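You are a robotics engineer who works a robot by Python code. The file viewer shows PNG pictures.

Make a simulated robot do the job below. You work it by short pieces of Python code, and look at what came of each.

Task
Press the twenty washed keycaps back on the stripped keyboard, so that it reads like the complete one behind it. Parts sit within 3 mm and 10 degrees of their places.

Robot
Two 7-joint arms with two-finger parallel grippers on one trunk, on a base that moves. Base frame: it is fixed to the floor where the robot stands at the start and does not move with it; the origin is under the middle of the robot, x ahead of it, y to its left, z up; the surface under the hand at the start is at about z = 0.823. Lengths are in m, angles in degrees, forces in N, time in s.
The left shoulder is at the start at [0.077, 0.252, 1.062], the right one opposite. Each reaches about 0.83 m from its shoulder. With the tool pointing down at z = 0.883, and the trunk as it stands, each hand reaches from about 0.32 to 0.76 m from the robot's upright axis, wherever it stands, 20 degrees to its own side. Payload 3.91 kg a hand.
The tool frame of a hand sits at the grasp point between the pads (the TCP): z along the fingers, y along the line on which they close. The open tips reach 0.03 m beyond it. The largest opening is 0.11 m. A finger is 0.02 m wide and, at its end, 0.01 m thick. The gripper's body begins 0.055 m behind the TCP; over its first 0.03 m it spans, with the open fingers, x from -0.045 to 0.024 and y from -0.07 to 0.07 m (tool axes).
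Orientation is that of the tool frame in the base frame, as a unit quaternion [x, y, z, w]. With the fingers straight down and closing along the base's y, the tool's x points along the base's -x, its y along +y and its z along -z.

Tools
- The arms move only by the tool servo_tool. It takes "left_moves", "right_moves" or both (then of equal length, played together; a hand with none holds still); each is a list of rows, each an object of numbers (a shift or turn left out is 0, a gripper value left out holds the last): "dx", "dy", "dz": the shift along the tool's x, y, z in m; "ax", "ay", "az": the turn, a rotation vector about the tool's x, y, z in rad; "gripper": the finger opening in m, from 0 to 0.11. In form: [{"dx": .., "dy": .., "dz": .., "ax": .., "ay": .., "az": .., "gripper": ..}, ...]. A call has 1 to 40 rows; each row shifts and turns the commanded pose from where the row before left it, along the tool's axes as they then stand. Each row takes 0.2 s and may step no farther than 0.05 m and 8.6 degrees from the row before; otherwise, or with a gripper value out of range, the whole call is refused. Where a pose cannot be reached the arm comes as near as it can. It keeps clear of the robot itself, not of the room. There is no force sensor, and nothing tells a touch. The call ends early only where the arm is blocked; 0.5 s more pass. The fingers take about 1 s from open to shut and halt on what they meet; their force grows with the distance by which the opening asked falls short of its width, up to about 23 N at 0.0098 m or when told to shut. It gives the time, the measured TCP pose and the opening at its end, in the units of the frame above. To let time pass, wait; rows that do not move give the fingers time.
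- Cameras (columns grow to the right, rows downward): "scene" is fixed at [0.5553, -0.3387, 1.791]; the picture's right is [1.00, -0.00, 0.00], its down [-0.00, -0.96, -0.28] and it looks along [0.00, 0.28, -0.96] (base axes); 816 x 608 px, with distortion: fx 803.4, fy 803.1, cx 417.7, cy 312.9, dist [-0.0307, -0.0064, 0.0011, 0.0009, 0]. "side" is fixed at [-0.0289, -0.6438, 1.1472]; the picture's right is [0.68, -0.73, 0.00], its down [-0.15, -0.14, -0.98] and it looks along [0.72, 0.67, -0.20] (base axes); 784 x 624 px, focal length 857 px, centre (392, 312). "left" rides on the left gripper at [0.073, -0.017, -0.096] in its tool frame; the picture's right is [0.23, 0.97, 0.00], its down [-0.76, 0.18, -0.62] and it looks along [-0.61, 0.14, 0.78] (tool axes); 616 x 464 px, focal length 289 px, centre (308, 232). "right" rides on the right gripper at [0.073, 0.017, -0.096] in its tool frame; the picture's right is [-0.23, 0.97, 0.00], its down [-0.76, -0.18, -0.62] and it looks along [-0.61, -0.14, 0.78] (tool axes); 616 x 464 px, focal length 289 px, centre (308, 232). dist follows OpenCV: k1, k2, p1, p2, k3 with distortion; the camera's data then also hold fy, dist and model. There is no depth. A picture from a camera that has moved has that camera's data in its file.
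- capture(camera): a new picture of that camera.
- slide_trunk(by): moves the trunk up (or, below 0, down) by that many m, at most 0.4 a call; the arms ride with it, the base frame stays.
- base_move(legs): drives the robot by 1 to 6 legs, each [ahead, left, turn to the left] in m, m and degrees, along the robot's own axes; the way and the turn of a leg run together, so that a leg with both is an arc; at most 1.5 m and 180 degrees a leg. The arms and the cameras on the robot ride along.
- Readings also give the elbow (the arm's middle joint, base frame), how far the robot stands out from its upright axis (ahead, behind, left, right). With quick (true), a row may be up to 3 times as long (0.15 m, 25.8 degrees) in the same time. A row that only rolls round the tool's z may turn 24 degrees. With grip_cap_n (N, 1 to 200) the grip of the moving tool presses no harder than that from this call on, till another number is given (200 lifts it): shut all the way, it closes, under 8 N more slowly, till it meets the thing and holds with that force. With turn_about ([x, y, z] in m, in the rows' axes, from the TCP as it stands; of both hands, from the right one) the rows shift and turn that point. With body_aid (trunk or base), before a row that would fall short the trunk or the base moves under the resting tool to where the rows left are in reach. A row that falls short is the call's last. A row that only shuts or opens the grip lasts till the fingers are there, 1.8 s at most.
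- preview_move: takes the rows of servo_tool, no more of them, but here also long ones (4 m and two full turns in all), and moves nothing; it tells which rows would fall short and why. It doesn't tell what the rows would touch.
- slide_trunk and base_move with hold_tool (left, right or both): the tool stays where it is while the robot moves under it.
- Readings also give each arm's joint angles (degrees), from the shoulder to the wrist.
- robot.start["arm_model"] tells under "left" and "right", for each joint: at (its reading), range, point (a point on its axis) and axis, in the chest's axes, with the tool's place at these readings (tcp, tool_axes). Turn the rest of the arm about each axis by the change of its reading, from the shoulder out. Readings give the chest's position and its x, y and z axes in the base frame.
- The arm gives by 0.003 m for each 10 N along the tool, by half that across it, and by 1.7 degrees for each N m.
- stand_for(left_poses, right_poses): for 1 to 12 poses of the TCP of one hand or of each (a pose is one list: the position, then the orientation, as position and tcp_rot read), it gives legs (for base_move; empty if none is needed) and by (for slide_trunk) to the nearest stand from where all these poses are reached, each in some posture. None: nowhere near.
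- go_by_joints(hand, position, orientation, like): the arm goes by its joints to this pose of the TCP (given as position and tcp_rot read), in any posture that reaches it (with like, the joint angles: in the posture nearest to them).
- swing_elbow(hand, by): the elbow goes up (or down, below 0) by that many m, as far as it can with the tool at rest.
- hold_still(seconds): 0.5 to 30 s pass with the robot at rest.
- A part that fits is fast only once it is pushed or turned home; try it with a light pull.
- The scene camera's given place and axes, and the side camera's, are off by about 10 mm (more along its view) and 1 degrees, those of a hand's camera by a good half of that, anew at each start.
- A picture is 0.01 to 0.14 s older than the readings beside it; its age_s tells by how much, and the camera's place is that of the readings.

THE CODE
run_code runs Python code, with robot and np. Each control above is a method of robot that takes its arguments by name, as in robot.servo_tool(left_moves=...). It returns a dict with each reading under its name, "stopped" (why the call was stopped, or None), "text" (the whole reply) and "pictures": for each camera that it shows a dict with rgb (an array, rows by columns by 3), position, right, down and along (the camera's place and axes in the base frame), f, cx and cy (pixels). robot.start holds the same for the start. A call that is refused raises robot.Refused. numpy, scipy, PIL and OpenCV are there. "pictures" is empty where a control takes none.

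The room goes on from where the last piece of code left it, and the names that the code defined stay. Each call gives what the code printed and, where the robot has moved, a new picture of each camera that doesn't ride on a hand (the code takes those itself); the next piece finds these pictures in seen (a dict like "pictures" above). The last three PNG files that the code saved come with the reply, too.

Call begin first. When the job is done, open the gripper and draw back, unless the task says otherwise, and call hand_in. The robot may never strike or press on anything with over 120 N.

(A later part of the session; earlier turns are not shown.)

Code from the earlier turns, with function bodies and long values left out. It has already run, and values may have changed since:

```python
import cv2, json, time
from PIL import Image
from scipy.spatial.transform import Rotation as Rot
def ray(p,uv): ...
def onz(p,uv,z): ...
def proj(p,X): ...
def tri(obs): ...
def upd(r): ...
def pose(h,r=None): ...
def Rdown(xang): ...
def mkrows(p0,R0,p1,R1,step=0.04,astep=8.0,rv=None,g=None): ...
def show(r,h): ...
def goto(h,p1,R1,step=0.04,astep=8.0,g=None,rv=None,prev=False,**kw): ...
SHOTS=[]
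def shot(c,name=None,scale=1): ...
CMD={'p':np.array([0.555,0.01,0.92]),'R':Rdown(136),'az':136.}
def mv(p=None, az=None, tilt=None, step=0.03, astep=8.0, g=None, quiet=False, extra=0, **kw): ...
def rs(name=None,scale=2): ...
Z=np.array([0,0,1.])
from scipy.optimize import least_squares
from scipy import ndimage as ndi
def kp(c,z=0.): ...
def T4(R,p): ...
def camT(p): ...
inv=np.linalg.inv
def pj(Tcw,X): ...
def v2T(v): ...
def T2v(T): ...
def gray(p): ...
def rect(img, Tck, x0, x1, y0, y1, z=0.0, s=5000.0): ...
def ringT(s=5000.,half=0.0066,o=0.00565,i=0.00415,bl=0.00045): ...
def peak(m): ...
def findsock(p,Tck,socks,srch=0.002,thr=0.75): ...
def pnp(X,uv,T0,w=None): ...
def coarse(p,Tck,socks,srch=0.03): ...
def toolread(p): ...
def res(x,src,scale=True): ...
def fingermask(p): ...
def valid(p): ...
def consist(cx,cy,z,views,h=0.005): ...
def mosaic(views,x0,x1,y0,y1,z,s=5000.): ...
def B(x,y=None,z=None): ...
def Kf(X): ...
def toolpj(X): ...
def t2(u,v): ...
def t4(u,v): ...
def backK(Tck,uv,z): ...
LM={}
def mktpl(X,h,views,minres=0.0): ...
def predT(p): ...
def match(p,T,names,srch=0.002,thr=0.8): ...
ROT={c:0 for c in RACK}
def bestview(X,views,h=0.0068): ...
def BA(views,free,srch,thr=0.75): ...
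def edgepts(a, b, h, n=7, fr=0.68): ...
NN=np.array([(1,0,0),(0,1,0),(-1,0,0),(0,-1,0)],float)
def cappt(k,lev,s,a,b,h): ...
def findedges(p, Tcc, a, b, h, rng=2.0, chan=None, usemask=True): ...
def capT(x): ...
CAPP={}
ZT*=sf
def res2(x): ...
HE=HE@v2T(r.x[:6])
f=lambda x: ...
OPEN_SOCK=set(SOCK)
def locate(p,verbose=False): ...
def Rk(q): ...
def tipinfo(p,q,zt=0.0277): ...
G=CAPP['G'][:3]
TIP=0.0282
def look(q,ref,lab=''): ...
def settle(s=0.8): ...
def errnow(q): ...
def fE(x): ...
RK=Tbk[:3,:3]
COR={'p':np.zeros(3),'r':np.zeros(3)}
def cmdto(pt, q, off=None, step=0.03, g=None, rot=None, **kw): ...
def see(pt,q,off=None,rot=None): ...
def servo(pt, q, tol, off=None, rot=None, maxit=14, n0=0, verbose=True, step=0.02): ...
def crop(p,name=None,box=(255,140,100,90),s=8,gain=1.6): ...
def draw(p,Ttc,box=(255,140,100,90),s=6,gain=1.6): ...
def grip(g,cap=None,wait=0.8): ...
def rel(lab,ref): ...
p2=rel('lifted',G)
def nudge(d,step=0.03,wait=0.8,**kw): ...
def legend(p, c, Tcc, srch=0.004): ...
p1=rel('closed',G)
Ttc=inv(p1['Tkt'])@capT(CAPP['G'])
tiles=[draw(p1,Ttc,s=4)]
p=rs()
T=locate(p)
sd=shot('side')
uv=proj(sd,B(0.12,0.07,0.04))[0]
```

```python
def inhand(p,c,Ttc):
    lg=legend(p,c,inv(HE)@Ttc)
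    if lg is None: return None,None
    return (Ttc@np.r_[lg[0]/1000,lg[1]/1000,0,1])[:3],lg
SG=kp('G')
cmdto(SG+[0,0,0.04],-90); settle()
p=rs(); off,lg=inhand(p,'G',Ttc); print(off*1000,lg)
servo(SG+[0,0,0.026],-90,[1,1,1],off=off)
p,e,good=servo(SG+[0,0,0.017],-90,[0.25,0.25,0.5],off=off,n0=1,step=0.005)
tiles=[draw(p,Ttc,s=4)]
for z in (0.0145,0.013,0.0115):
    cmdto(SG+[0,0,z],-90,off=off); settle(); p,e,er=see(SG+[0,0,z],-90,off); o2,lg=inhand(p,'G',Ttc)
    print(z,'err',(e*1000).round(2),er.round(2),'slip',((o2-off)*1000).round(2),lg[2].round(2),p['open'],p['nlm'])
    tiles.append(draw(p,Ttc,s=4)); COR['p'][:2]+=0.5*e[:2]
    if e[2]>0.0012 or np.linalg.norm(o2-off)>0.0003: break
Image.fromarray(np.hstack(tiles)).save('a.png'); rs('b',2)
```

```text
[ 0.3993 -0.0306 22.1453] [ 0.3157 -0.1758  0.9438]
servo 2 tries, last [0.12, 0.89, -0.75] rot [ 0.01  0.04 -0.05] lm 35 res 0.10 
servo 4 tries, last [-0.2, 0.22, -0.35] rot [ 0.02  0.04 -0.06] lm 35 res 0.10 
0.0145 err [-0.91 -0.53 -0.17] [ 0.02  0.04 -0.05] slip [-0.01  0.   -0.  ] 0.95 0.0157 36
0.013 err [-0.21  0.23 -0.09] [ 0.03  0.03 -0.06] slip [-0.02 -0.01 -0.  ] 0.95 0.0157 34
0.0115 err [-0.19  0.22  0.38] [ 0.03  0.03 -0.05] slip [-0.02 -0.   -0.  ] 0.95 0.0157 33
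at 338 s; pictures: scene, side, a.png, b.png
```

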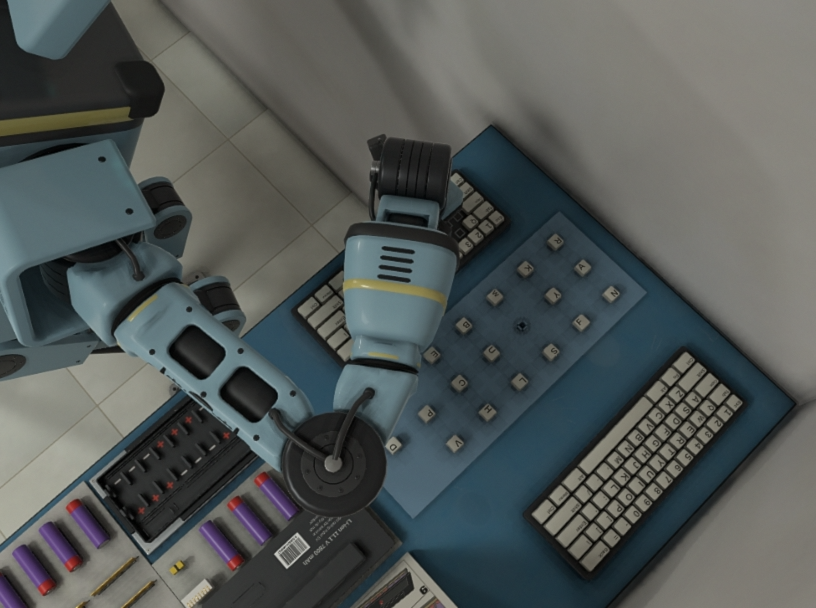

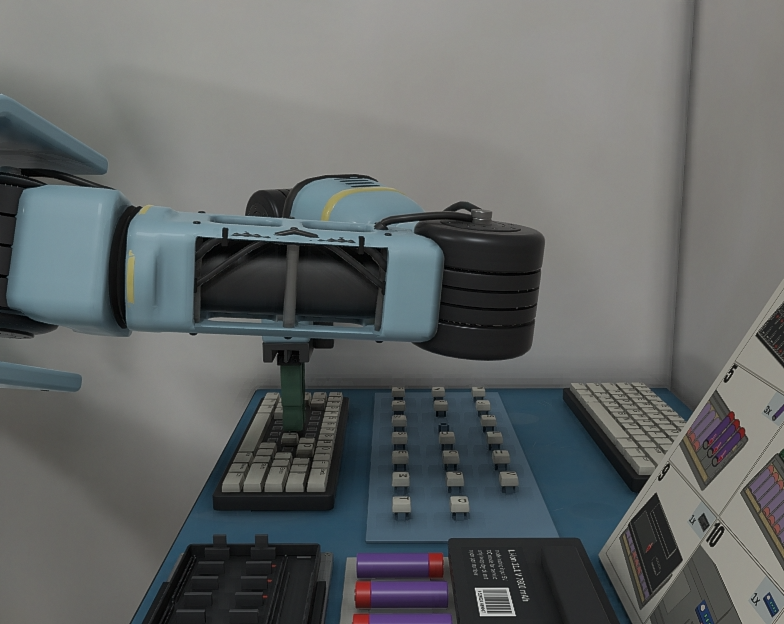

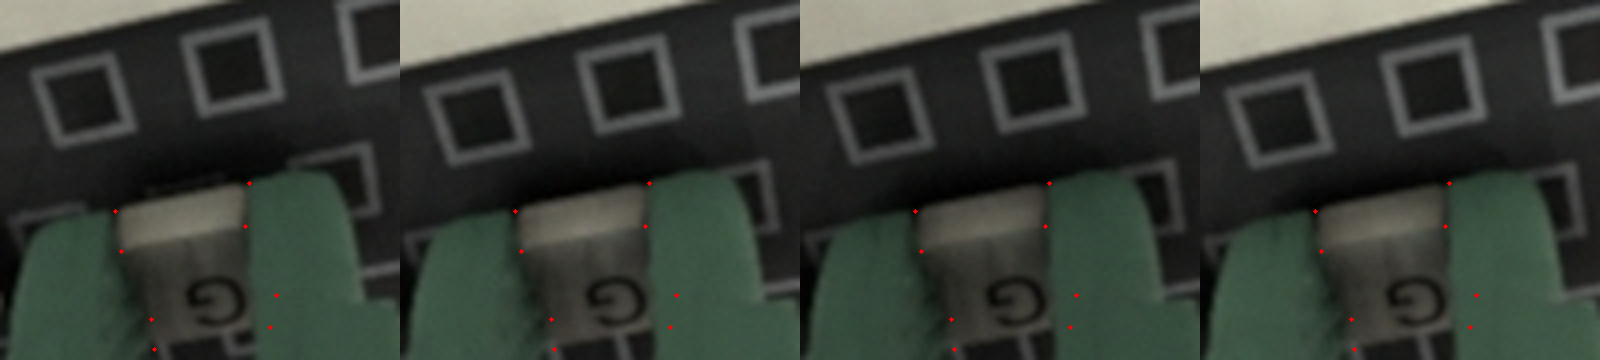

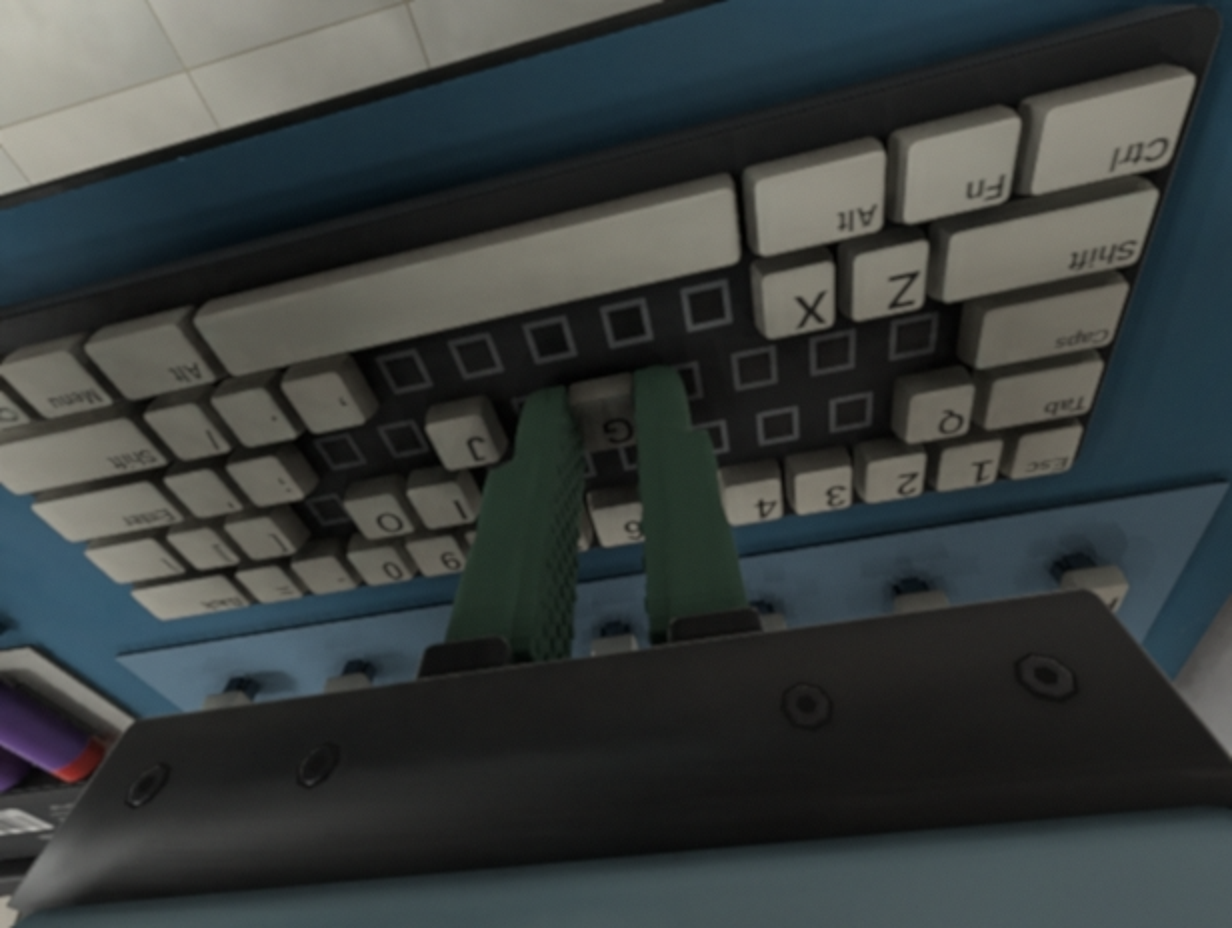

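```python
OPEN_SOCK.discard('G')
def capat(c,z,dx=0,dy=0): return T4(Rot.from_euler('z',-ROT[c],degrees=True).as_matrix(),kp(c,z)+[dx,dy,0])
def legpix(p,c,z=ZT):
    T=p['Tck']@capat(c,z); lg=legend(p,c,T)
    if lg is None or lg[2]<0.75: return None
    return pj(T,[lg[0]/1000,lg[1]/1000,0])[0]
def zguess(p,c,z=ZT):
    # height of the cap top and its sideways offset, if it is centred along the line of sight
    uv=legpix(p,c,z)
    if uv is None: return None
    Y=p['Tkt'][:3,1]
    f=lambda x:pj(p['Tck'],kp(c,x[0])+Y*x[1])[0]-uv
    return least_squares(f,[z,0],x_scale=1e-3).x*1000
def tri3(views,c,z=ZT):
    ob=[(p,legpix(p,c,z)) for p in views]; ob=[o for o in ob if o[1] is not None]
    if len(ob)<2: return None
    r=least_squares(lambda x:np.concatenate([pj(p['Tck'],kp(c)+x)[0]-uv for p,uv in ob]),[0,0,z],x_scale=1e-3)
    return r.x*1000,len(ob),np.abs(r.fun).max()
print('held',zguess(p,'G',0.012))
grip(0.022); p=rs(); locate(p); print('released',zguess(p,'G',0.010))
a=crop(p,None,s=6)
nudge([0,0,4],step=0.002); nudge([0,0,12],step=0.012); grip(0.05); pa=rs(); locate(pa); print('above',zguess(pa,'G',0.010))
Image.fromarray(np.hstack([a,crop(pa,None,(255,110,100,90),s=6)])).save('a.png')
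cmdto(SG+[0,0,0.028],-270); settle(); pb=rs(); locate(pb); print(zguess(pb,'G',0.010), tri3([pa,pb],'G',0.010))
sd=shot('side'); crop(sd,'b',(245,390,100,80),12,1.4)
```

```text
held [12.2597  0.2651]
released [8.3458 0.0052]
above [ 8.3483 -0.0021]
[7.7915 0.0086] (array([0.0447, 0.1538, 8.0717]), 2, np.float64(0.006909744746792512))
at 350 s; pictures: scene, side, a.png, b.png
```

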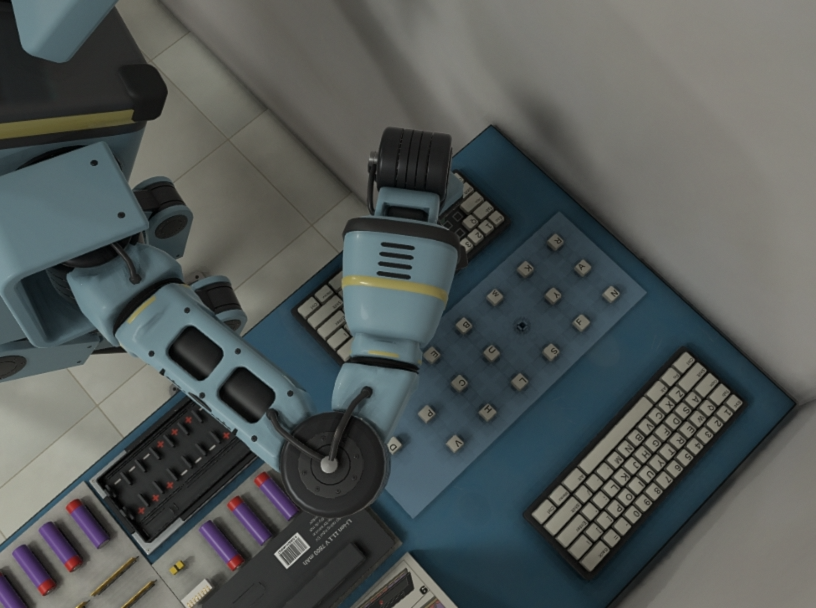

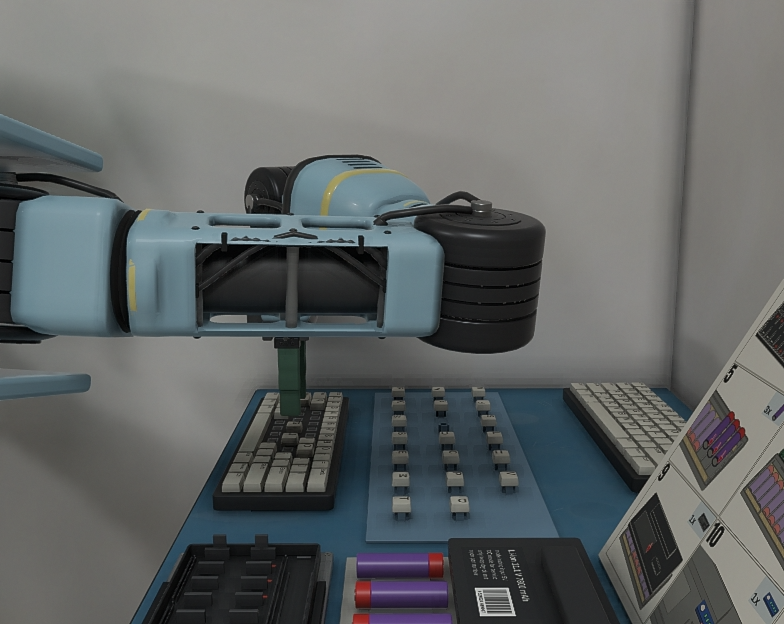

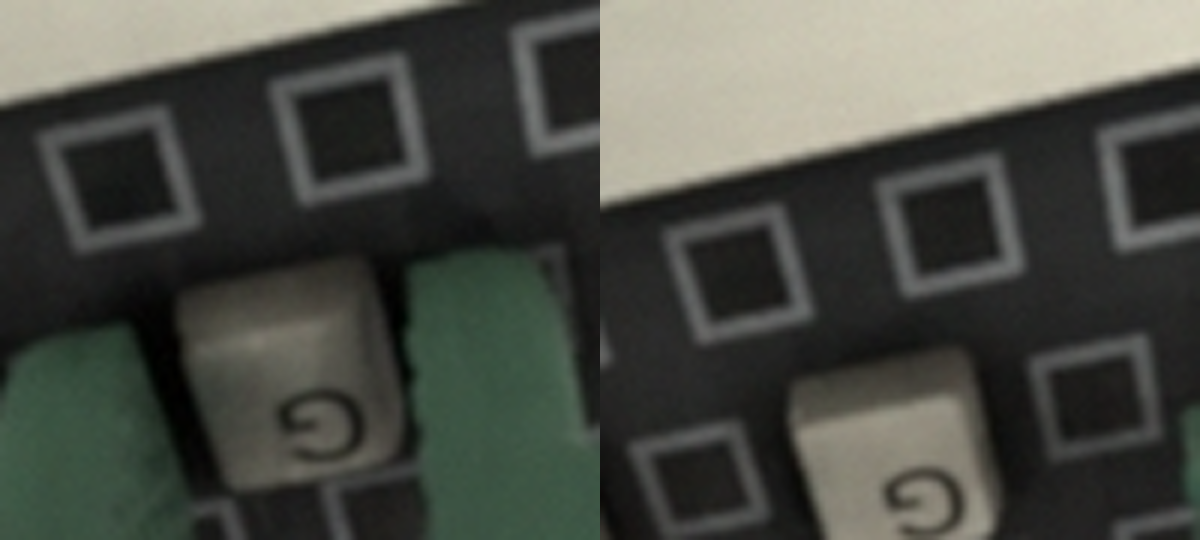

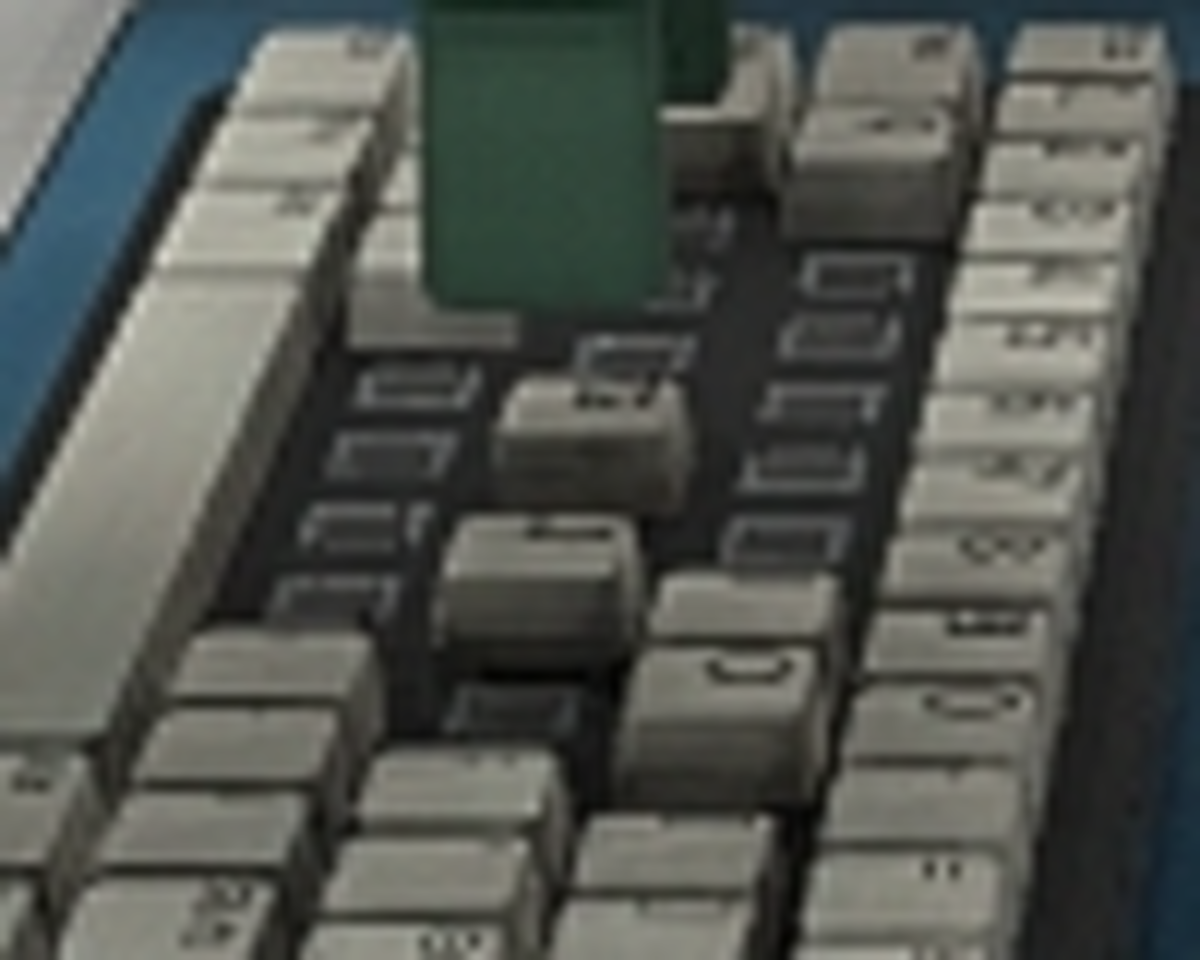

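```python
def pulltest(c,q,cap=2,lift=2.5,depth=0.005,g0=0.022):
    S_=kp(c)
    servo(S_+[0,0,ZT+0.004],q,[0.8,0.8,0.8],verbose=False)
    p,e,good=servo(S_+[0,0,ZT-depth],q,[0.6,0.3,0.5],n0=1,step=0.004,verbose=False)
    print('before',zguess(p,c))
    grip(0.0,cap,1.0); p=rel('  gripped',kp(c,ZT)); print('  ',zguess(p,c)); tiles=[crop(p,s=4)]
    for i in range(2):
        nudge([0,0,lift/2]); p=rel('  pulled',kp(c,ZT)); print('  ',zguess(p,c)); tiles.append(crop(p,s=4))
    grip(g0); p=rel('  let go',kp(c,ZT)); print('  ',zguess(p,c)); tiles.append(crop(p,s=4))
    nudge([0,0,6],step=0.003)
    Image.fromarray(np.hstack(tiles)).save('a.png')
cmdto(SG+[0,0,0.028],-90,g=0.022); settle()
pulltest('G',-90)
```

```text
before [8.3747 0.0505]
  gripped tip [ 0.21 -0.46 -5.21] open 0.016 read z -5.27 lm 32
   [ 8.5402 -0.1386]
  pulled tip [ 0.2  -0.47 -5.23] open 0.016 read z -5.27 lm 33
   [ 8.5142 -0.1421]
  pulled tip [ 0.2  -0.47 -3.22] open 0.016 read z -2.97 lm 34
   [10.5456 -0.0738]
  let go tip [ 0.2  -0.46 -3.23] open 0.0223 read z -2.97 lm 35
   [ 8.4139 -0.1485]
at 375 s; pictures: scene, side, a.png
```

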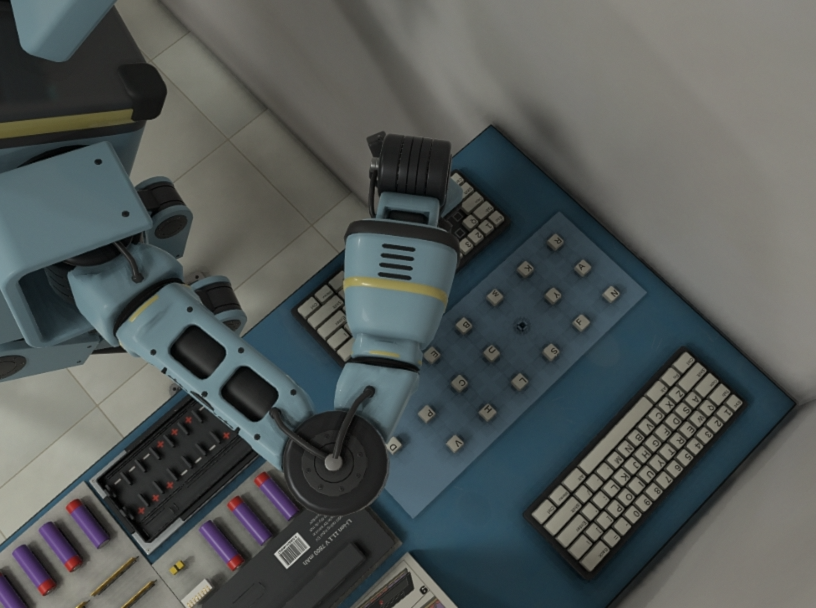

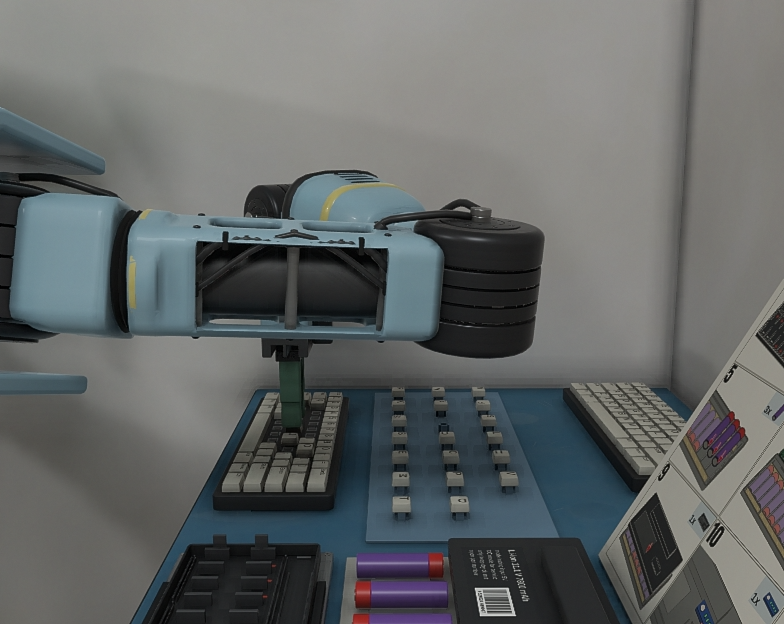

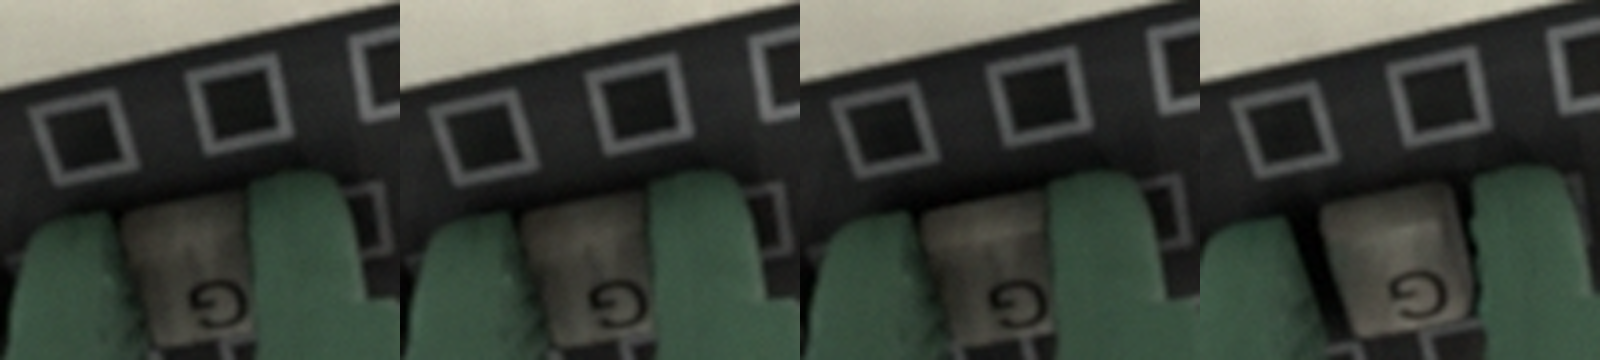

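```python
def press(c,q,deep=0.0035,steps=None,verbose=True):
    S_=kp(c,ZT)
    p,e,good=servo(S_+[0,0,0.003],q,[0.35,0.35,0.8],verbose=verbose)
    out=[]
    for d in (steps or [deep]):
        cmdto(S_+[0,0,-d],q,step=0.003); settle(0.8); p,e,er=see(S_,q)
        rz=(Kf(toolread(p)[:3,3])[2]-TIP-ZT)*1000
        out.append((e[2]*1000-rz)/0.3)
        if verbose: print('  press cmd %.1f'%(-d*1000),'tip',(e*1000).round(2),'read %.2f'%rz,'force ~%.0f N'%out[-1],er.round(2),'open',p['open'])
    cmdto(S_+[0,0,0.008],q,step=0.006)
    return out
cmdto(SG+[0,0,0.02],-90); grip(0.0,10)
press('G',-90,steps=[0.0,0.0018,0.0035])
cmdto(SG+[0,0,0.028],-90,g=0.04); settle(); pa=rs(); locate(pa); print(zguess(pa,'G'))
cmdto(SG+[0,0,0.028],-270); settle(); pb=rs(); locate(pb); print(zguess(pb,'G'), tri3([pa,pb],'G'))
cmdto(SG+[0,0,0.028],-90,g=0.022); settle()
pulltest('G',-90,lift=3)
```

```text
servo 2 tries, last [-0.02, 0.01, -0.6] rot [ 0.16 -0.16 -0.04] lm 41 res 0.09 
  press cmd -0.0 tip [-0.06 -0.01  1.08] read 1.11 force ~-0 N [ 0.15 -0.17 -0.04] open 0.0
  press cmd -1.8 tip [-0.03  0.09  0.23] read 0.65 force ~-1 N [ 0.05  0.17 -0.04] open 0.0
  press cmd -3.5 tip [-0.05  0.01  0.24] read 0.74 force ~-2 N [ 0.17  0.11 -0.06] open 0.0
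[ 8.2604 -0.0614]
[8.3484 0.0607] (array([ 0.0551, -0.024 ,  8.3047]), 2, np.float64(0.001172773509892977))
before [ 8.3017 -0.0479]
  gripped tip [ 0.05 -0.14 -4.91] open 0.0163 read z -5.67 lm 31
   [ 8.299 -0.024]
  pulled tip [ 0.09 -0.96 -2.33] open 0.0155 read z -1.57 lm 34
   [ 8.2623 -0.0506]
  pulled tip [ 0.3  -0.56  0.48] open 0.0 read z -0.47 lm 39
   None
  let go tip [ 0.31 -0.54 -0.53] open 0.0219 read z -0.77 lm 35
   [ 8.298  -0.0432]
at 419 s; pictures: scene, side, a.png
```

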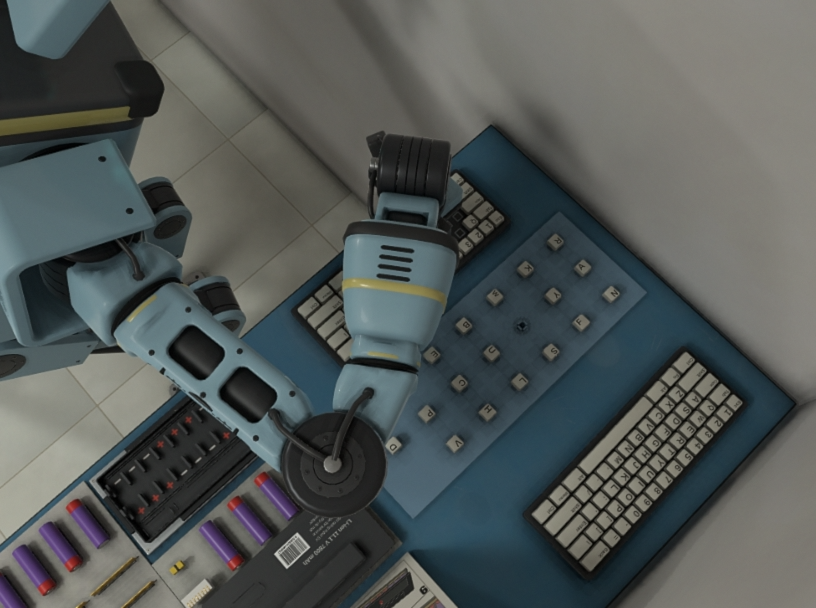

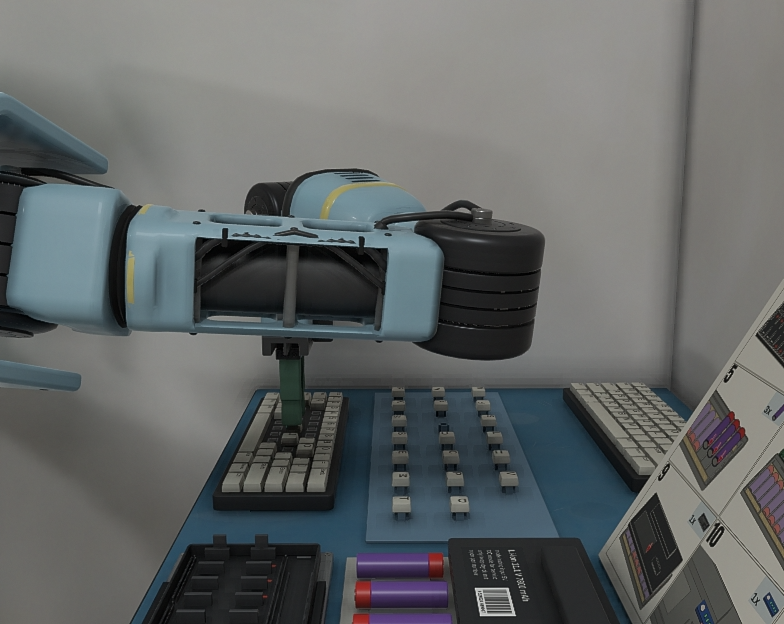

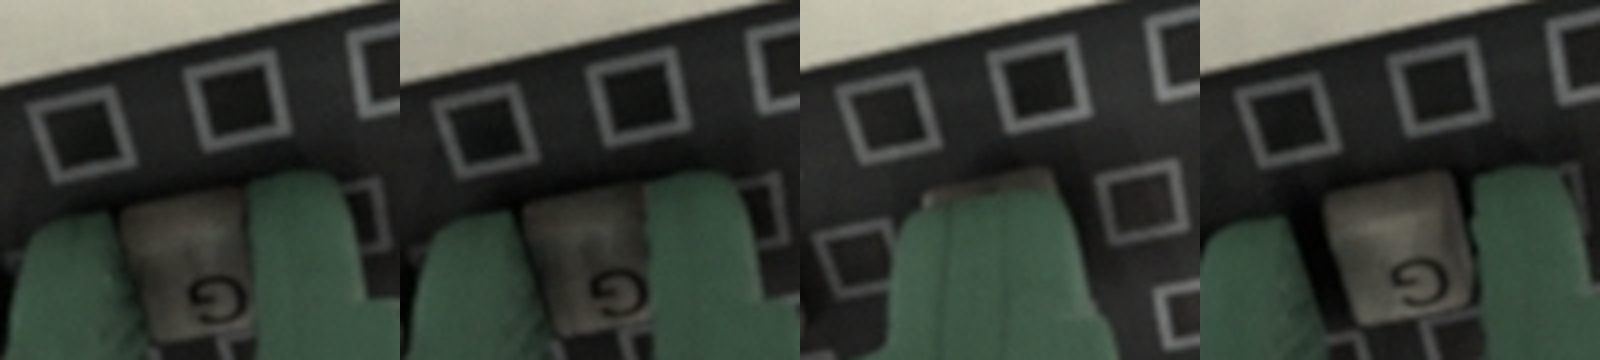

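```python
TIP=0.0282
DONE={'G'}; HELD={}
def frontedge(p,Ttc):
    # offset (px) and slope of the cap's lower edge that faces the camera
    T=inv(HE)@Ttc; k=int(np.argmax(NN@Ttc[:3,:3].T@[1,0,0.]))
    s=np.linspace(-0.55,0.55,9); kk=np.full(9,k); X=cappt(kk,np.ones(9,int),s,0.0075,0.00845,0.008)
    uv=pj(T,X); t=uv[-1]-uv[0]; t/=np.linalg.norm(t); n=np.array([t[1],-t[0]]); n*=np.sign((pj(T,X[4]+NN[k]*1e-4)[0]-uv[4])@n)
    o=np.arange(-3.5,3.51,0.25); P=uv[:,None]+n*o[None,:,None]
    prof=ndi.map_coordinates(p['rgb'][...,0].astype(np.float32),[P[...,1],P[...,0]],order=3,prefilter=False).mean(0)
    g=-(prof[4:]-prof[:-4]); i=np.argmax(g[1:-1])+1
    return o[2:-2][i]+0.125*(g[i-1]-g[i+1])/(g[i-1]-2*g[i]+g[i+1]), g[i]
def state(p):
    H=HELD; o,lg=inhand(p,H['c'],H['Ttc']); fe=frontedge(p,H['Ttc'])
    return o,lg,fe
def checkheld(p,lab,lim=0.3,verbose=True):
    o,lg,fe=state(p)
    if o is None or not 0.0150<p['open']<0.0168: crop(p,'a'); raise RuntimeError(lab+': cap not as expected, opening %.4f'%p['open'])
    sl=(o-HELD['off'])*1000; de=fe[0]-HELD['fe']
    if verbose: print('  ',lab,'slip',sl[:2].round(2),'edge %.2f px'%de,'ncc %.2f'%lg[2],'open',p['open'])
    if np.abs(sl).max()>lim or (abs(de)>0.8 and fe[1]>4): crop(p,'a'); raise RuntimeError(lab+': cap moved in the grip %s %.2f'%(sl,de))
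    return o
def travel(pt,q,g=None):
    # lift, cross at a safe height, then stand over pt
    cur=Kf(CMD['p'])+COR['p']-[0,0,TIP]; zs=max(0.04,pt[2])
    if cur[2]<0.035: nudge([0,0,(0.04-cur[2])*1000],step=0.015,wait=0)
    cmdto([pt[0],pt[1],zs],q,g=g,step=0.025,astep=8); settle(0.5)
    p,e,er=see(np.array([pt[0],pt[1],zs]),q)
    if p['nlm']>=3 and p['res']<0.3: COR['p']=COR['p']+e*0.8; COR['r']=COR['r']+er*0.7
    return p
def pick(c,q,d=0.0049,go=True):
    C=CAPP[c][:3].copy()
    if go: travel(C,q,g=0.026)
    p,e,good=servo(C+[0,0,0.004],q,[1,1,1],n0=1,verbose=False)
    lg=legend(p,c,p['Tck']@capT(CAPP[c])); print(c,'on rack',lg)
    if lg is None or np.abs(lg[:2]).max()>1.0: raise RuntimeError('cap not where mapped')
    if np.abs(lg[:2]).max()>0.25: C[:2]+=lg[:2]/1000; LM['r'+c]['on']=False
    for k in range(3):
        p,e,good=servo(C+[0,0,-d],q,[0.6,0.28,0.28],n0=2,step=0.004)
        if good: break
    if not good: raise RuntimeError('no alignment')
    T0=p['Tkt']; LM['r'+c]['on']=False
    w=grip(0.0,6,1.0); p1=rs(); T1=locate(p1); mvd=(T1[:3,3]-T0[:3,3])*1000
    Tc=capT(np.r_[C,CAPP[c][3]])
    Tuse=T1 if p1['nlm']>=4 else T0
    Ttc=inv(Tuse)@Tc; o,lg=inhand(p1,c,Ttc); depth=TIP-Ttc[2,3]
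    print('   closed',w,'hand moved',mvd.round(2),'lm',p1['nlm'],'depth %.2f'%(depth*1000),'off',None if o is None else (o*1000).round(2),'lg',lg)
    if o is None or depth<0.0044 or not 0.0153<w<0.0167:
        crop(p1,'a'); grip(0.026); LM['r'+c]['on']=True; raise RuntimeError('poor grip, let go')
    HELD.clear(); HELD.update(c=c,Ttc=Ttc,off=o,fe=frontedge(p1,Ttc)[0],q=q,depth=depth,tiles=[draw(p1,Ttc,s=3)])
    for k in range(3):
        nudge([0,0,3],step=0.0015,wait=0.6); p=rs(); T=locate(p)
        checkheld(p,'lift',verbose=False)
        el=(T@np.r_[o,1])[:2]-C[:2]
        if k<2 and np.abs(el).max()>0.0006 and p['nlm']>=3: nudge([-el[0]*700,-el[1]*700,0.5],wait=0.4)
    nudge([0,0,22],step=0.008); p=rs(); checkheld(p,'lifted'); HELD['tiles'].append(draw(p,Ttc,s=3))
pick('S',-90)
Image.fromarray(np.hstack(HELD['tiles'])).save('a.png')
```

```text
S on rack [ 0.0118 -0.0554  0.9752]
servo 14 tries, last [0.36, -1.02, -0.24] rot [-0.41  0.16  0.  ] lm 7 res 0.05 NOT IN TOL [[-0.16, 0.38, -0.33], [-0.1, -1.03, -0.76], [-0.18, -0.47, -0.8], [0.5, -1.22, -0.77], [-0.13, -0.48, 0.23], [0.98, -0.42, -0.4], [0.33, 0.34, -0.42], [-0.43, -0.4, -0.36], [0.28, 1.01, -0.01], [-0.79, 0.05, -0.12], [-0.76, 0.08, -1.2], [0.73, 0.11, 0.27], [0.39, 0.41, -0.22], [0.36, -1.02, -0.24]]
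servo 10 tries, last [-0.1, -0.27, -0.24] rot [0.31 0.2  0.01] lm 6 res 0.07 
   closed 0.0161 hand moved [0.01 0.04 0.12] lm 6 depth 4.55 off [ 0.16  0.03 23.65] lg [ 0.2611 -0.0522  0.9511]
Traceback (most recent call last):
  File "code39", line 57, in <module>
    pick('S',-90)
    ~~~~^^^^^^^^^
  File "code39", line 53, in pick
    checkheld(p,'lift',verbose=False)
    ~~~~~~~~~^^^^^^^^^^^^^^^^^^^^^^^^
  File "code39", line 18, in checkheld
    if o is None or not 0.0150<p['open']<0.0168: crop(p,'a'); raise RuntimeError(lab+': cap not as expected, opening %.4f'%p['open'])
                                                              ^^^^^^^^^^^^^^^^^^^^^^^^^^^^^^^^^^^^^^^^^^^^^^^^^^^^^^^^^^^^^^^^^^^^^^^
RuntimeError: lift: cap not as expected, opening 0.0141
at 470 s; pictures: scene, side, a.png
```

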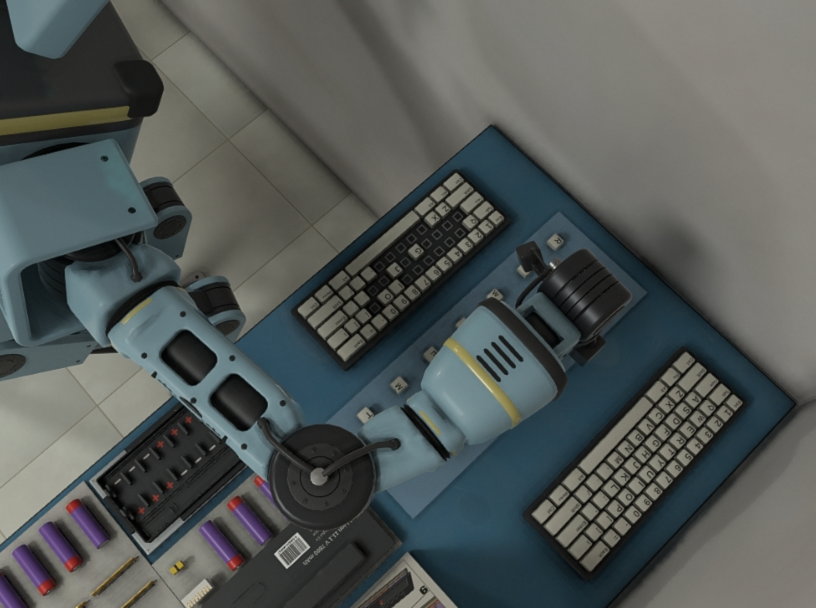

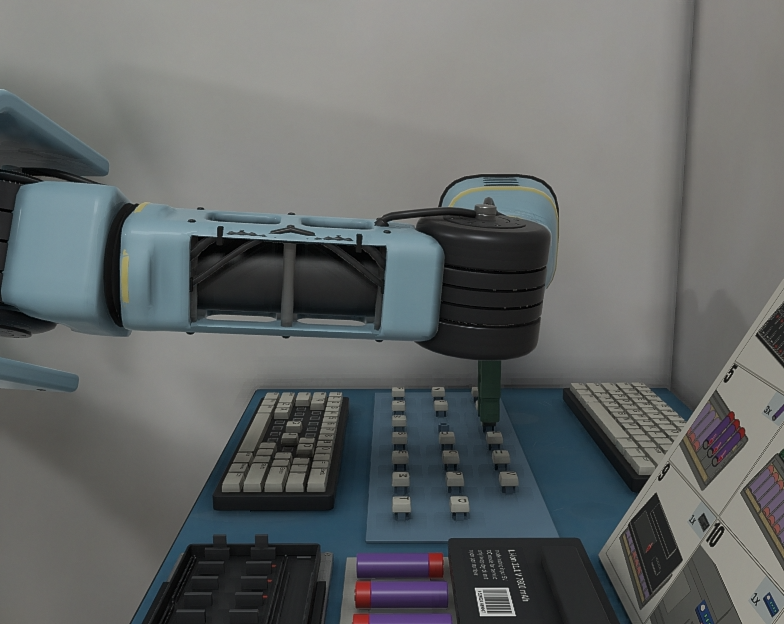

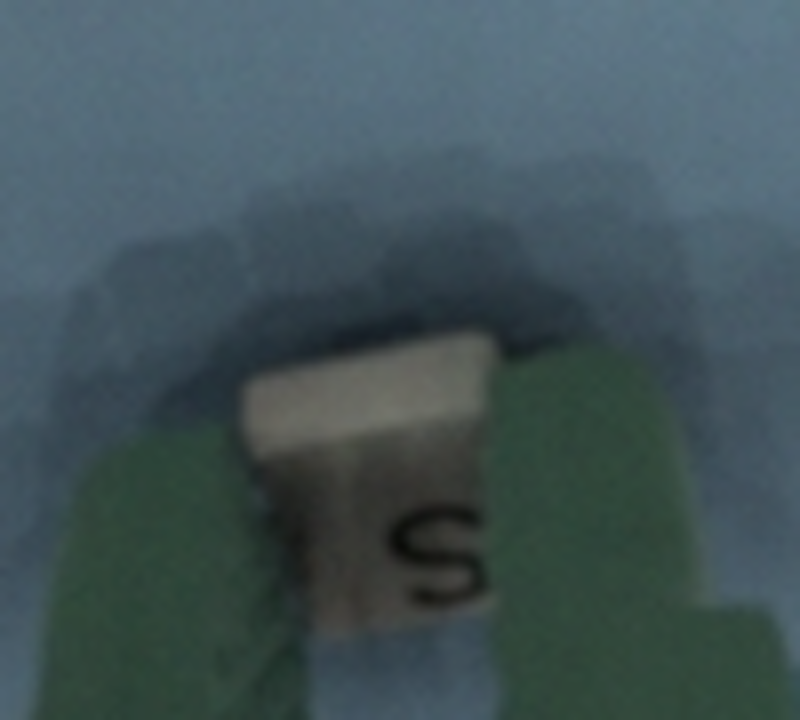

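```python
C=CAPP['S'][:3]
for p in SHOTS[-3:]:
    if 'Tkt' in p: T=p['Tkt']; print(((T[:3,:3]@[0,0,TIP]+T[:3,3]-C)*1000).round(2),p['open'],p['nlm'],p['used'],'cmd',((Kf(p['cp'])+COR['p']-[0,0,TIP]-C)*1000).round(2),legend(p,'S',p['Tck']@capT(CAPP['S'])))
p=rel('now',C); print(legend(p,'S',p['Tck']@capT(CAPP['S'])))
grip(0.026); p=rel('open',C); print(legend(p,'S',p['Tck']@capT(CAPP['S'])))
HELD.clear()
draw(p,inv(p['Tkt'])@capT(CAPP['S'])); crop(p,'a')
```

```text
[ 0.27  0.1  -4.66] 0.0258 6 ['rY', 'rU', 'rN', 'rF', 'rL', 'rH'] cmd [ 0.08  0.03 -4.83] [ 0.0097 -0.0567  0.9739]
[ 0.27  0.13 -4.55] 0.0161 6 ['rY', 'rU', 'rN', 'rF', 'rL', 'rH'] cmd [ 0.08  0.03 -4.83] [ 0.2611 -0.0522  0.9511]
[ 0.18 -0.03 -0.41] 0.0141 7 ['rY', 'rU', 'rC', 'rN', 'rF', 'rL', 'rH'] cmd [ 0.08  0.03 -1.83] [ 0.051  -0.05    0.9526]
now tip [ 0.18 -0.03 -0.41] open 0.0141 read z -0.85 lm 7
[ 0.056  -0.0439  0.961 ]
open tip [ 0.21  0.   -1.4 ] open 0.0262 read z -1.45 lm 7
[ 0.1039 -0.0783  0.9543]
at 471 s; pictures: scene, side, a.png
```

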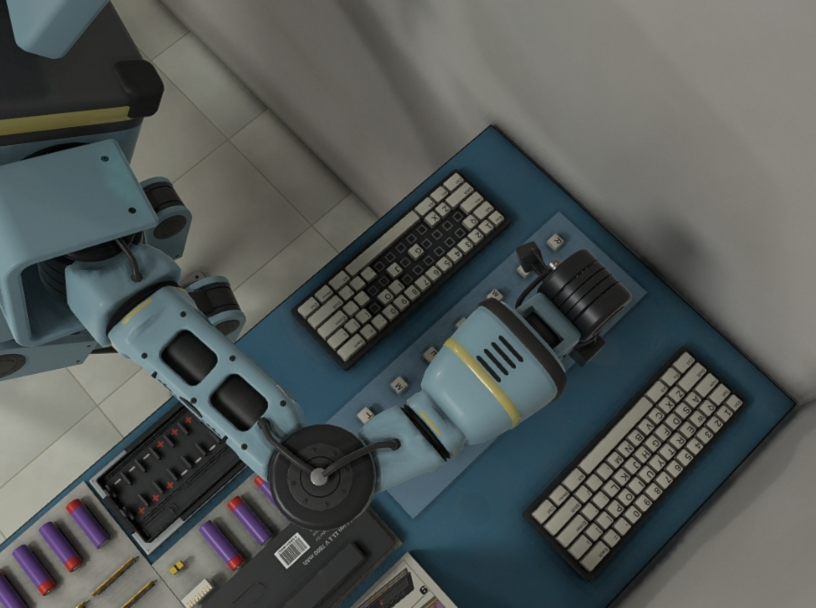

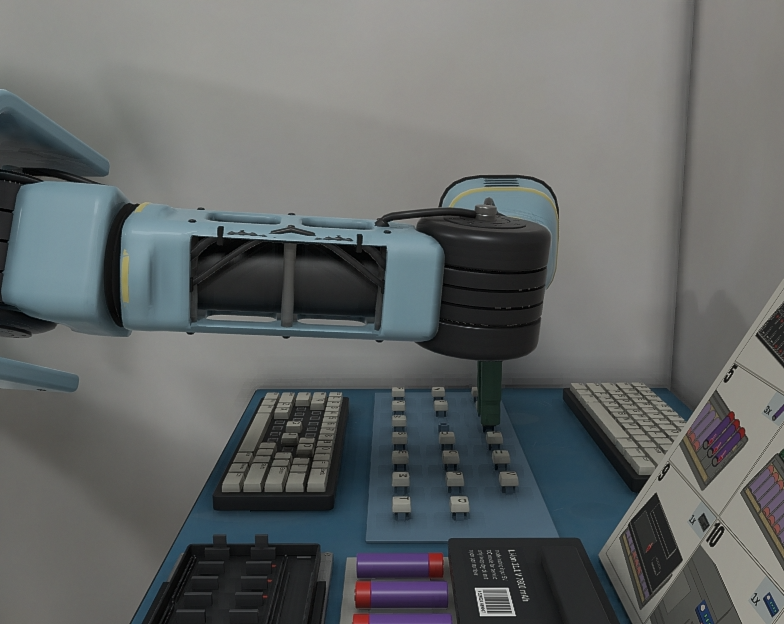

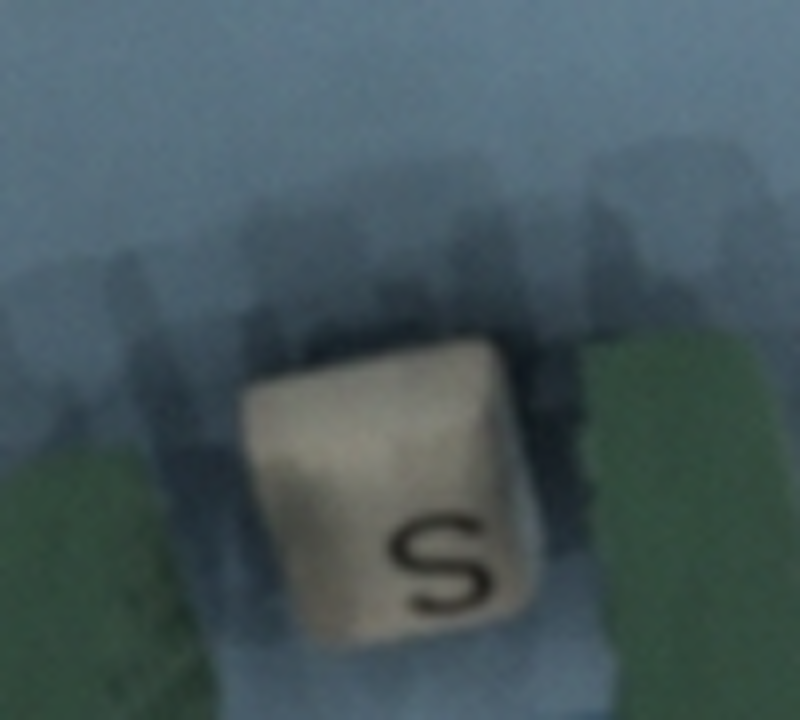

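```python
def rackz(p,c):
    T=p['Tck']@capT(CAPP[c]); lg=legend(p,c,T)
    if lg is None: return None
    uv=pj(T,[lg[0]/1000,lg[1]/1000,0])[0]; Y=p['Tkt'][:3,1]
    return (least_squares(lambda x:pj(p['Tck'],CAPP[c][:3]+[0,0,x[0]]+Y*x[1])[0]-uv,[0,0],x_scale=1e-3).x*1000).round(2)
def trial(c,d,cap,q=-90):
    C=CAPP[c][:3]; LM['r'+c]['on']=False
    p,e,good=servo(C+[0,0,-d],q,[0.7,0.4,0.35],n0=2,step=0.004,verbose=False); z0=rackz(p,c)
    print(c,'depth',d,'force',cap,'tip',(e*1000).round(2),z0)
    grip(0.0,min(cap,6),1.0)
    if cap>6: grip(0.0,cap)
    p=rel('    closed',C); print('        cap',rackz(p,c))
    for i in range(2):
        nudge([0,0,1.5]); p=rel('    up',C); z=rackz(p,c); print('        cap',z)
    grip(0.026); p=rel('    open',C); print('        cap',rackz(p,c))
    return z is not None and z[0]-z0[0]>1
LM['rS']['on']=True
nudge([0,0,8],step=0.004); travel(CAPP['L'][:3],-90); servo(CAPP['L'][:3]+[0,0,0.004],-90,[1,1,1],n0=1)
for cap in (2,4,6,10):
    if trial('L',0.006,cap): break
```

```text
servo 3 tries, last [-0.59, 0.76, 0.27] rot [-0.05 -0.05 -0.01] lm 7 res 0.07 
L depth 0.006 force 2 tip [ 0.2  -0.36  0.34] [0.06 0.02]
    closed tip [ 0.23 -0.36 -5.64] open 0.0162 read z -4.75 lm 7
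        cap [ 0.02 -0.21]
    up tip [ 0.24 -0.34 -4.62] open 0.0162 read z -4.95 lm 7
        cap [ 1.06 -0.19]
    up tip [ 0.28 -0.31 -3.6 ] open 0.0162 read z -3.25 lm 7
        cap [ 2.11 -0.19]
    open tip [ 0.27 -0.34 -3.63] open 0.026 read z -3.25 lm 7
        cap [ 0.11 -0.23]
at 501 s; pictures: scene, side
```

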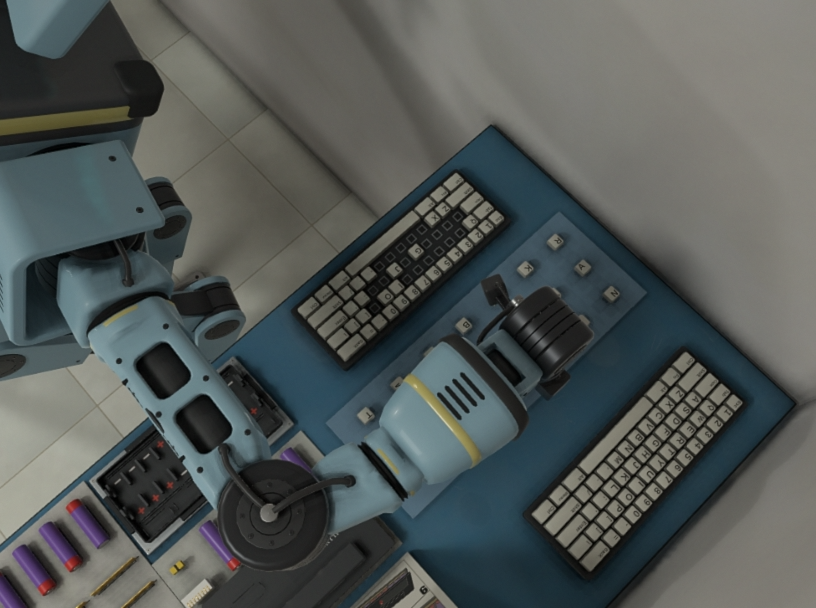

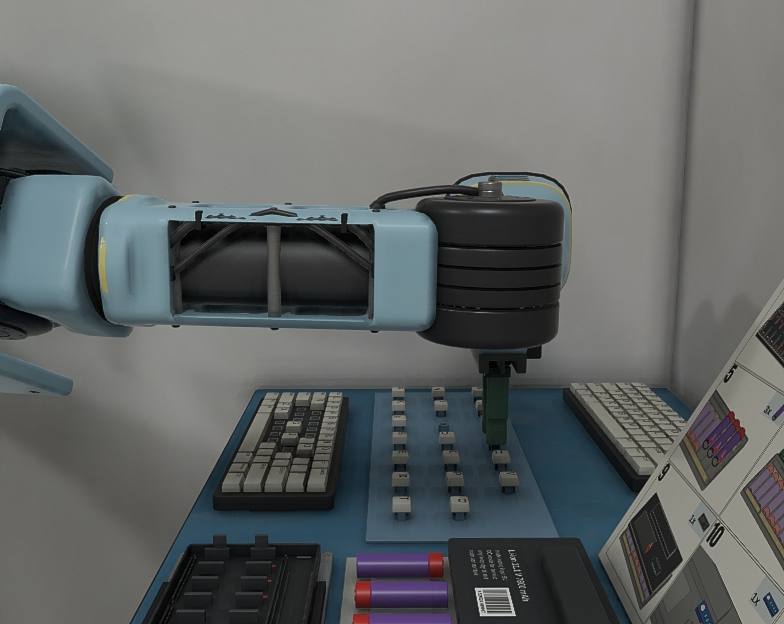

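```python
for d,cap in ((0.005,2),(0.0044,2),(0.0038,2),(0.0032,2),(0.005,6),(0.0044,4)):
    print(trial('L',d,cap))
```

```text
L depth 0.005 force 2 tip [-0.08 -0.14 -0.3 ] [ 0.13 -0.22]
    closed tip [-0.54  0.49 -5.2 ] open 0.0161 read z -5.05 lm 6
        cap [0.18 0.64]
    up tip [-0.46  0.52 -3.74] open 0.0161 read z -4.75 lm 7
        cap [1.68 0.63]
    up tip [-0.43  0.55 -2.74] open 0.0161 read z -2.85 lm 7
        cap [2.73 0.65]
    open tip [ 0.3  -0.13 -2.73] open 0.0262 read z -2.85 lm 7
        cap [ 0.73 -0.17]
True
L depth 0.0044 force 2 tip [ 0.3  -0.17 -0.3 ] [ 0.69 -0.16]
    closed tip [ 0.32 -0.14 -4.6 ] open 0.0161 read z -4.15 lm 7
        cap [ 0.75 -0.19]
    up tip [ 0.6   0.52 -2.14] open 0.0152 read z -1.85 lm 7
        cap [ 0.92 -0.4 ]
    up tip [ 0.6   0.5  -1.15] open 0.0149 read z -0.35 lm 7
        cap [ 0.91 -0.4 ]
    open tip [ 0.63  0.53 -1.13] open 0.0261 read z -0.35 lm 7
        cap [ 0.9  -0.41]
False
L depth 0.0038 force 2 tip [ 0.08  0.33 -0.32] [ 0.87 -0.41]
    closed tip [ 0.06  0.31 -3.92] open 0.0162 read z -4.05 lm 7
        cap [0.84 0.1 ]
    up tip [ 0.64 -0.38 -2.23] open 0.016 read z -1.55 lm 7
        cap [ 0.59 -0.49]
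    up tip [ 0.09  0.37 -1.01] open 0.0151 read z -1.05 lm 7
        cap [0.87 0.09]
    open tip [ 0.11  0.39 -1.01] open 0.026 read z -1.05 lm 7
        cap [0.84 0.09]
False
L depth 0.0032 force 2 tip [0.15 0.16 0.15] [0.84 0.08]
    closed tip [ 0.21  0.01 -2.54] open 0.0152 read z -3.05 lm 7
        cap [ 0.78 -0.03]
    up tip [ 0.22 -0.07 -1.21] open 0.0149 read z -1.35 lm 7
        cap [ 0.8  -0.04]
    up tip [-0.42 -0.85  0.01] open 0.0144 read z 1.05 lm 7
        cap [0.57 0.5 ]
    open tip [-0.42 -0.83  0.02] open 0.0254 read z 1.05 lm 7
        cap [0.6  0.55]
False
L depth 0.005 force 6 tip [-0.15  0.6  -0.29] [0.59 0.54]
    closed tip [-0.17  0.61 -5.25] open 0.0159 read z -5.05 lm 6
        cap [0.67 0.31]
    up tip [-0.53 -0.03 -3.83] open 0.0159 read z -3.45 lm 7
        cap [1.14 0.55]
    up tip [-0.51 -0.07 -1.77] open 0.0159 read z -2.35 lm 7
        cap [3.09 0.59]
    open tip [-0.49 -0.05 -1.77] open 0.0259 read z -2.35 lm 7
        cap [-0.12 -0.3 ]
True
L depth 0.0044 force 4 tip [-0.28 -0.04 -0.32] [-0.11 -0.28]
    closed tip [-0.28 -0.07 -4.6 ] open 0.0161 read z -5.65 lm 7
        cap [-0.1   0.28]
    up tip [ 0.1   0.49 -2.41] open 0.0151 read z -2.05 lm 7
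        cap [ 0.03 -0.06]
    up tip [ 0.57 -0.13 -1.35] open 0.0152 read z -0.45 lm 7
        cap [-0.31 -0.58]
    open tip [ 0.56 -0.12 -1.35] open 0.0258 read z -0.35 lm 7
        cap [-0.3  -0.57]
False
at 604 s; pictures: scene, side
```

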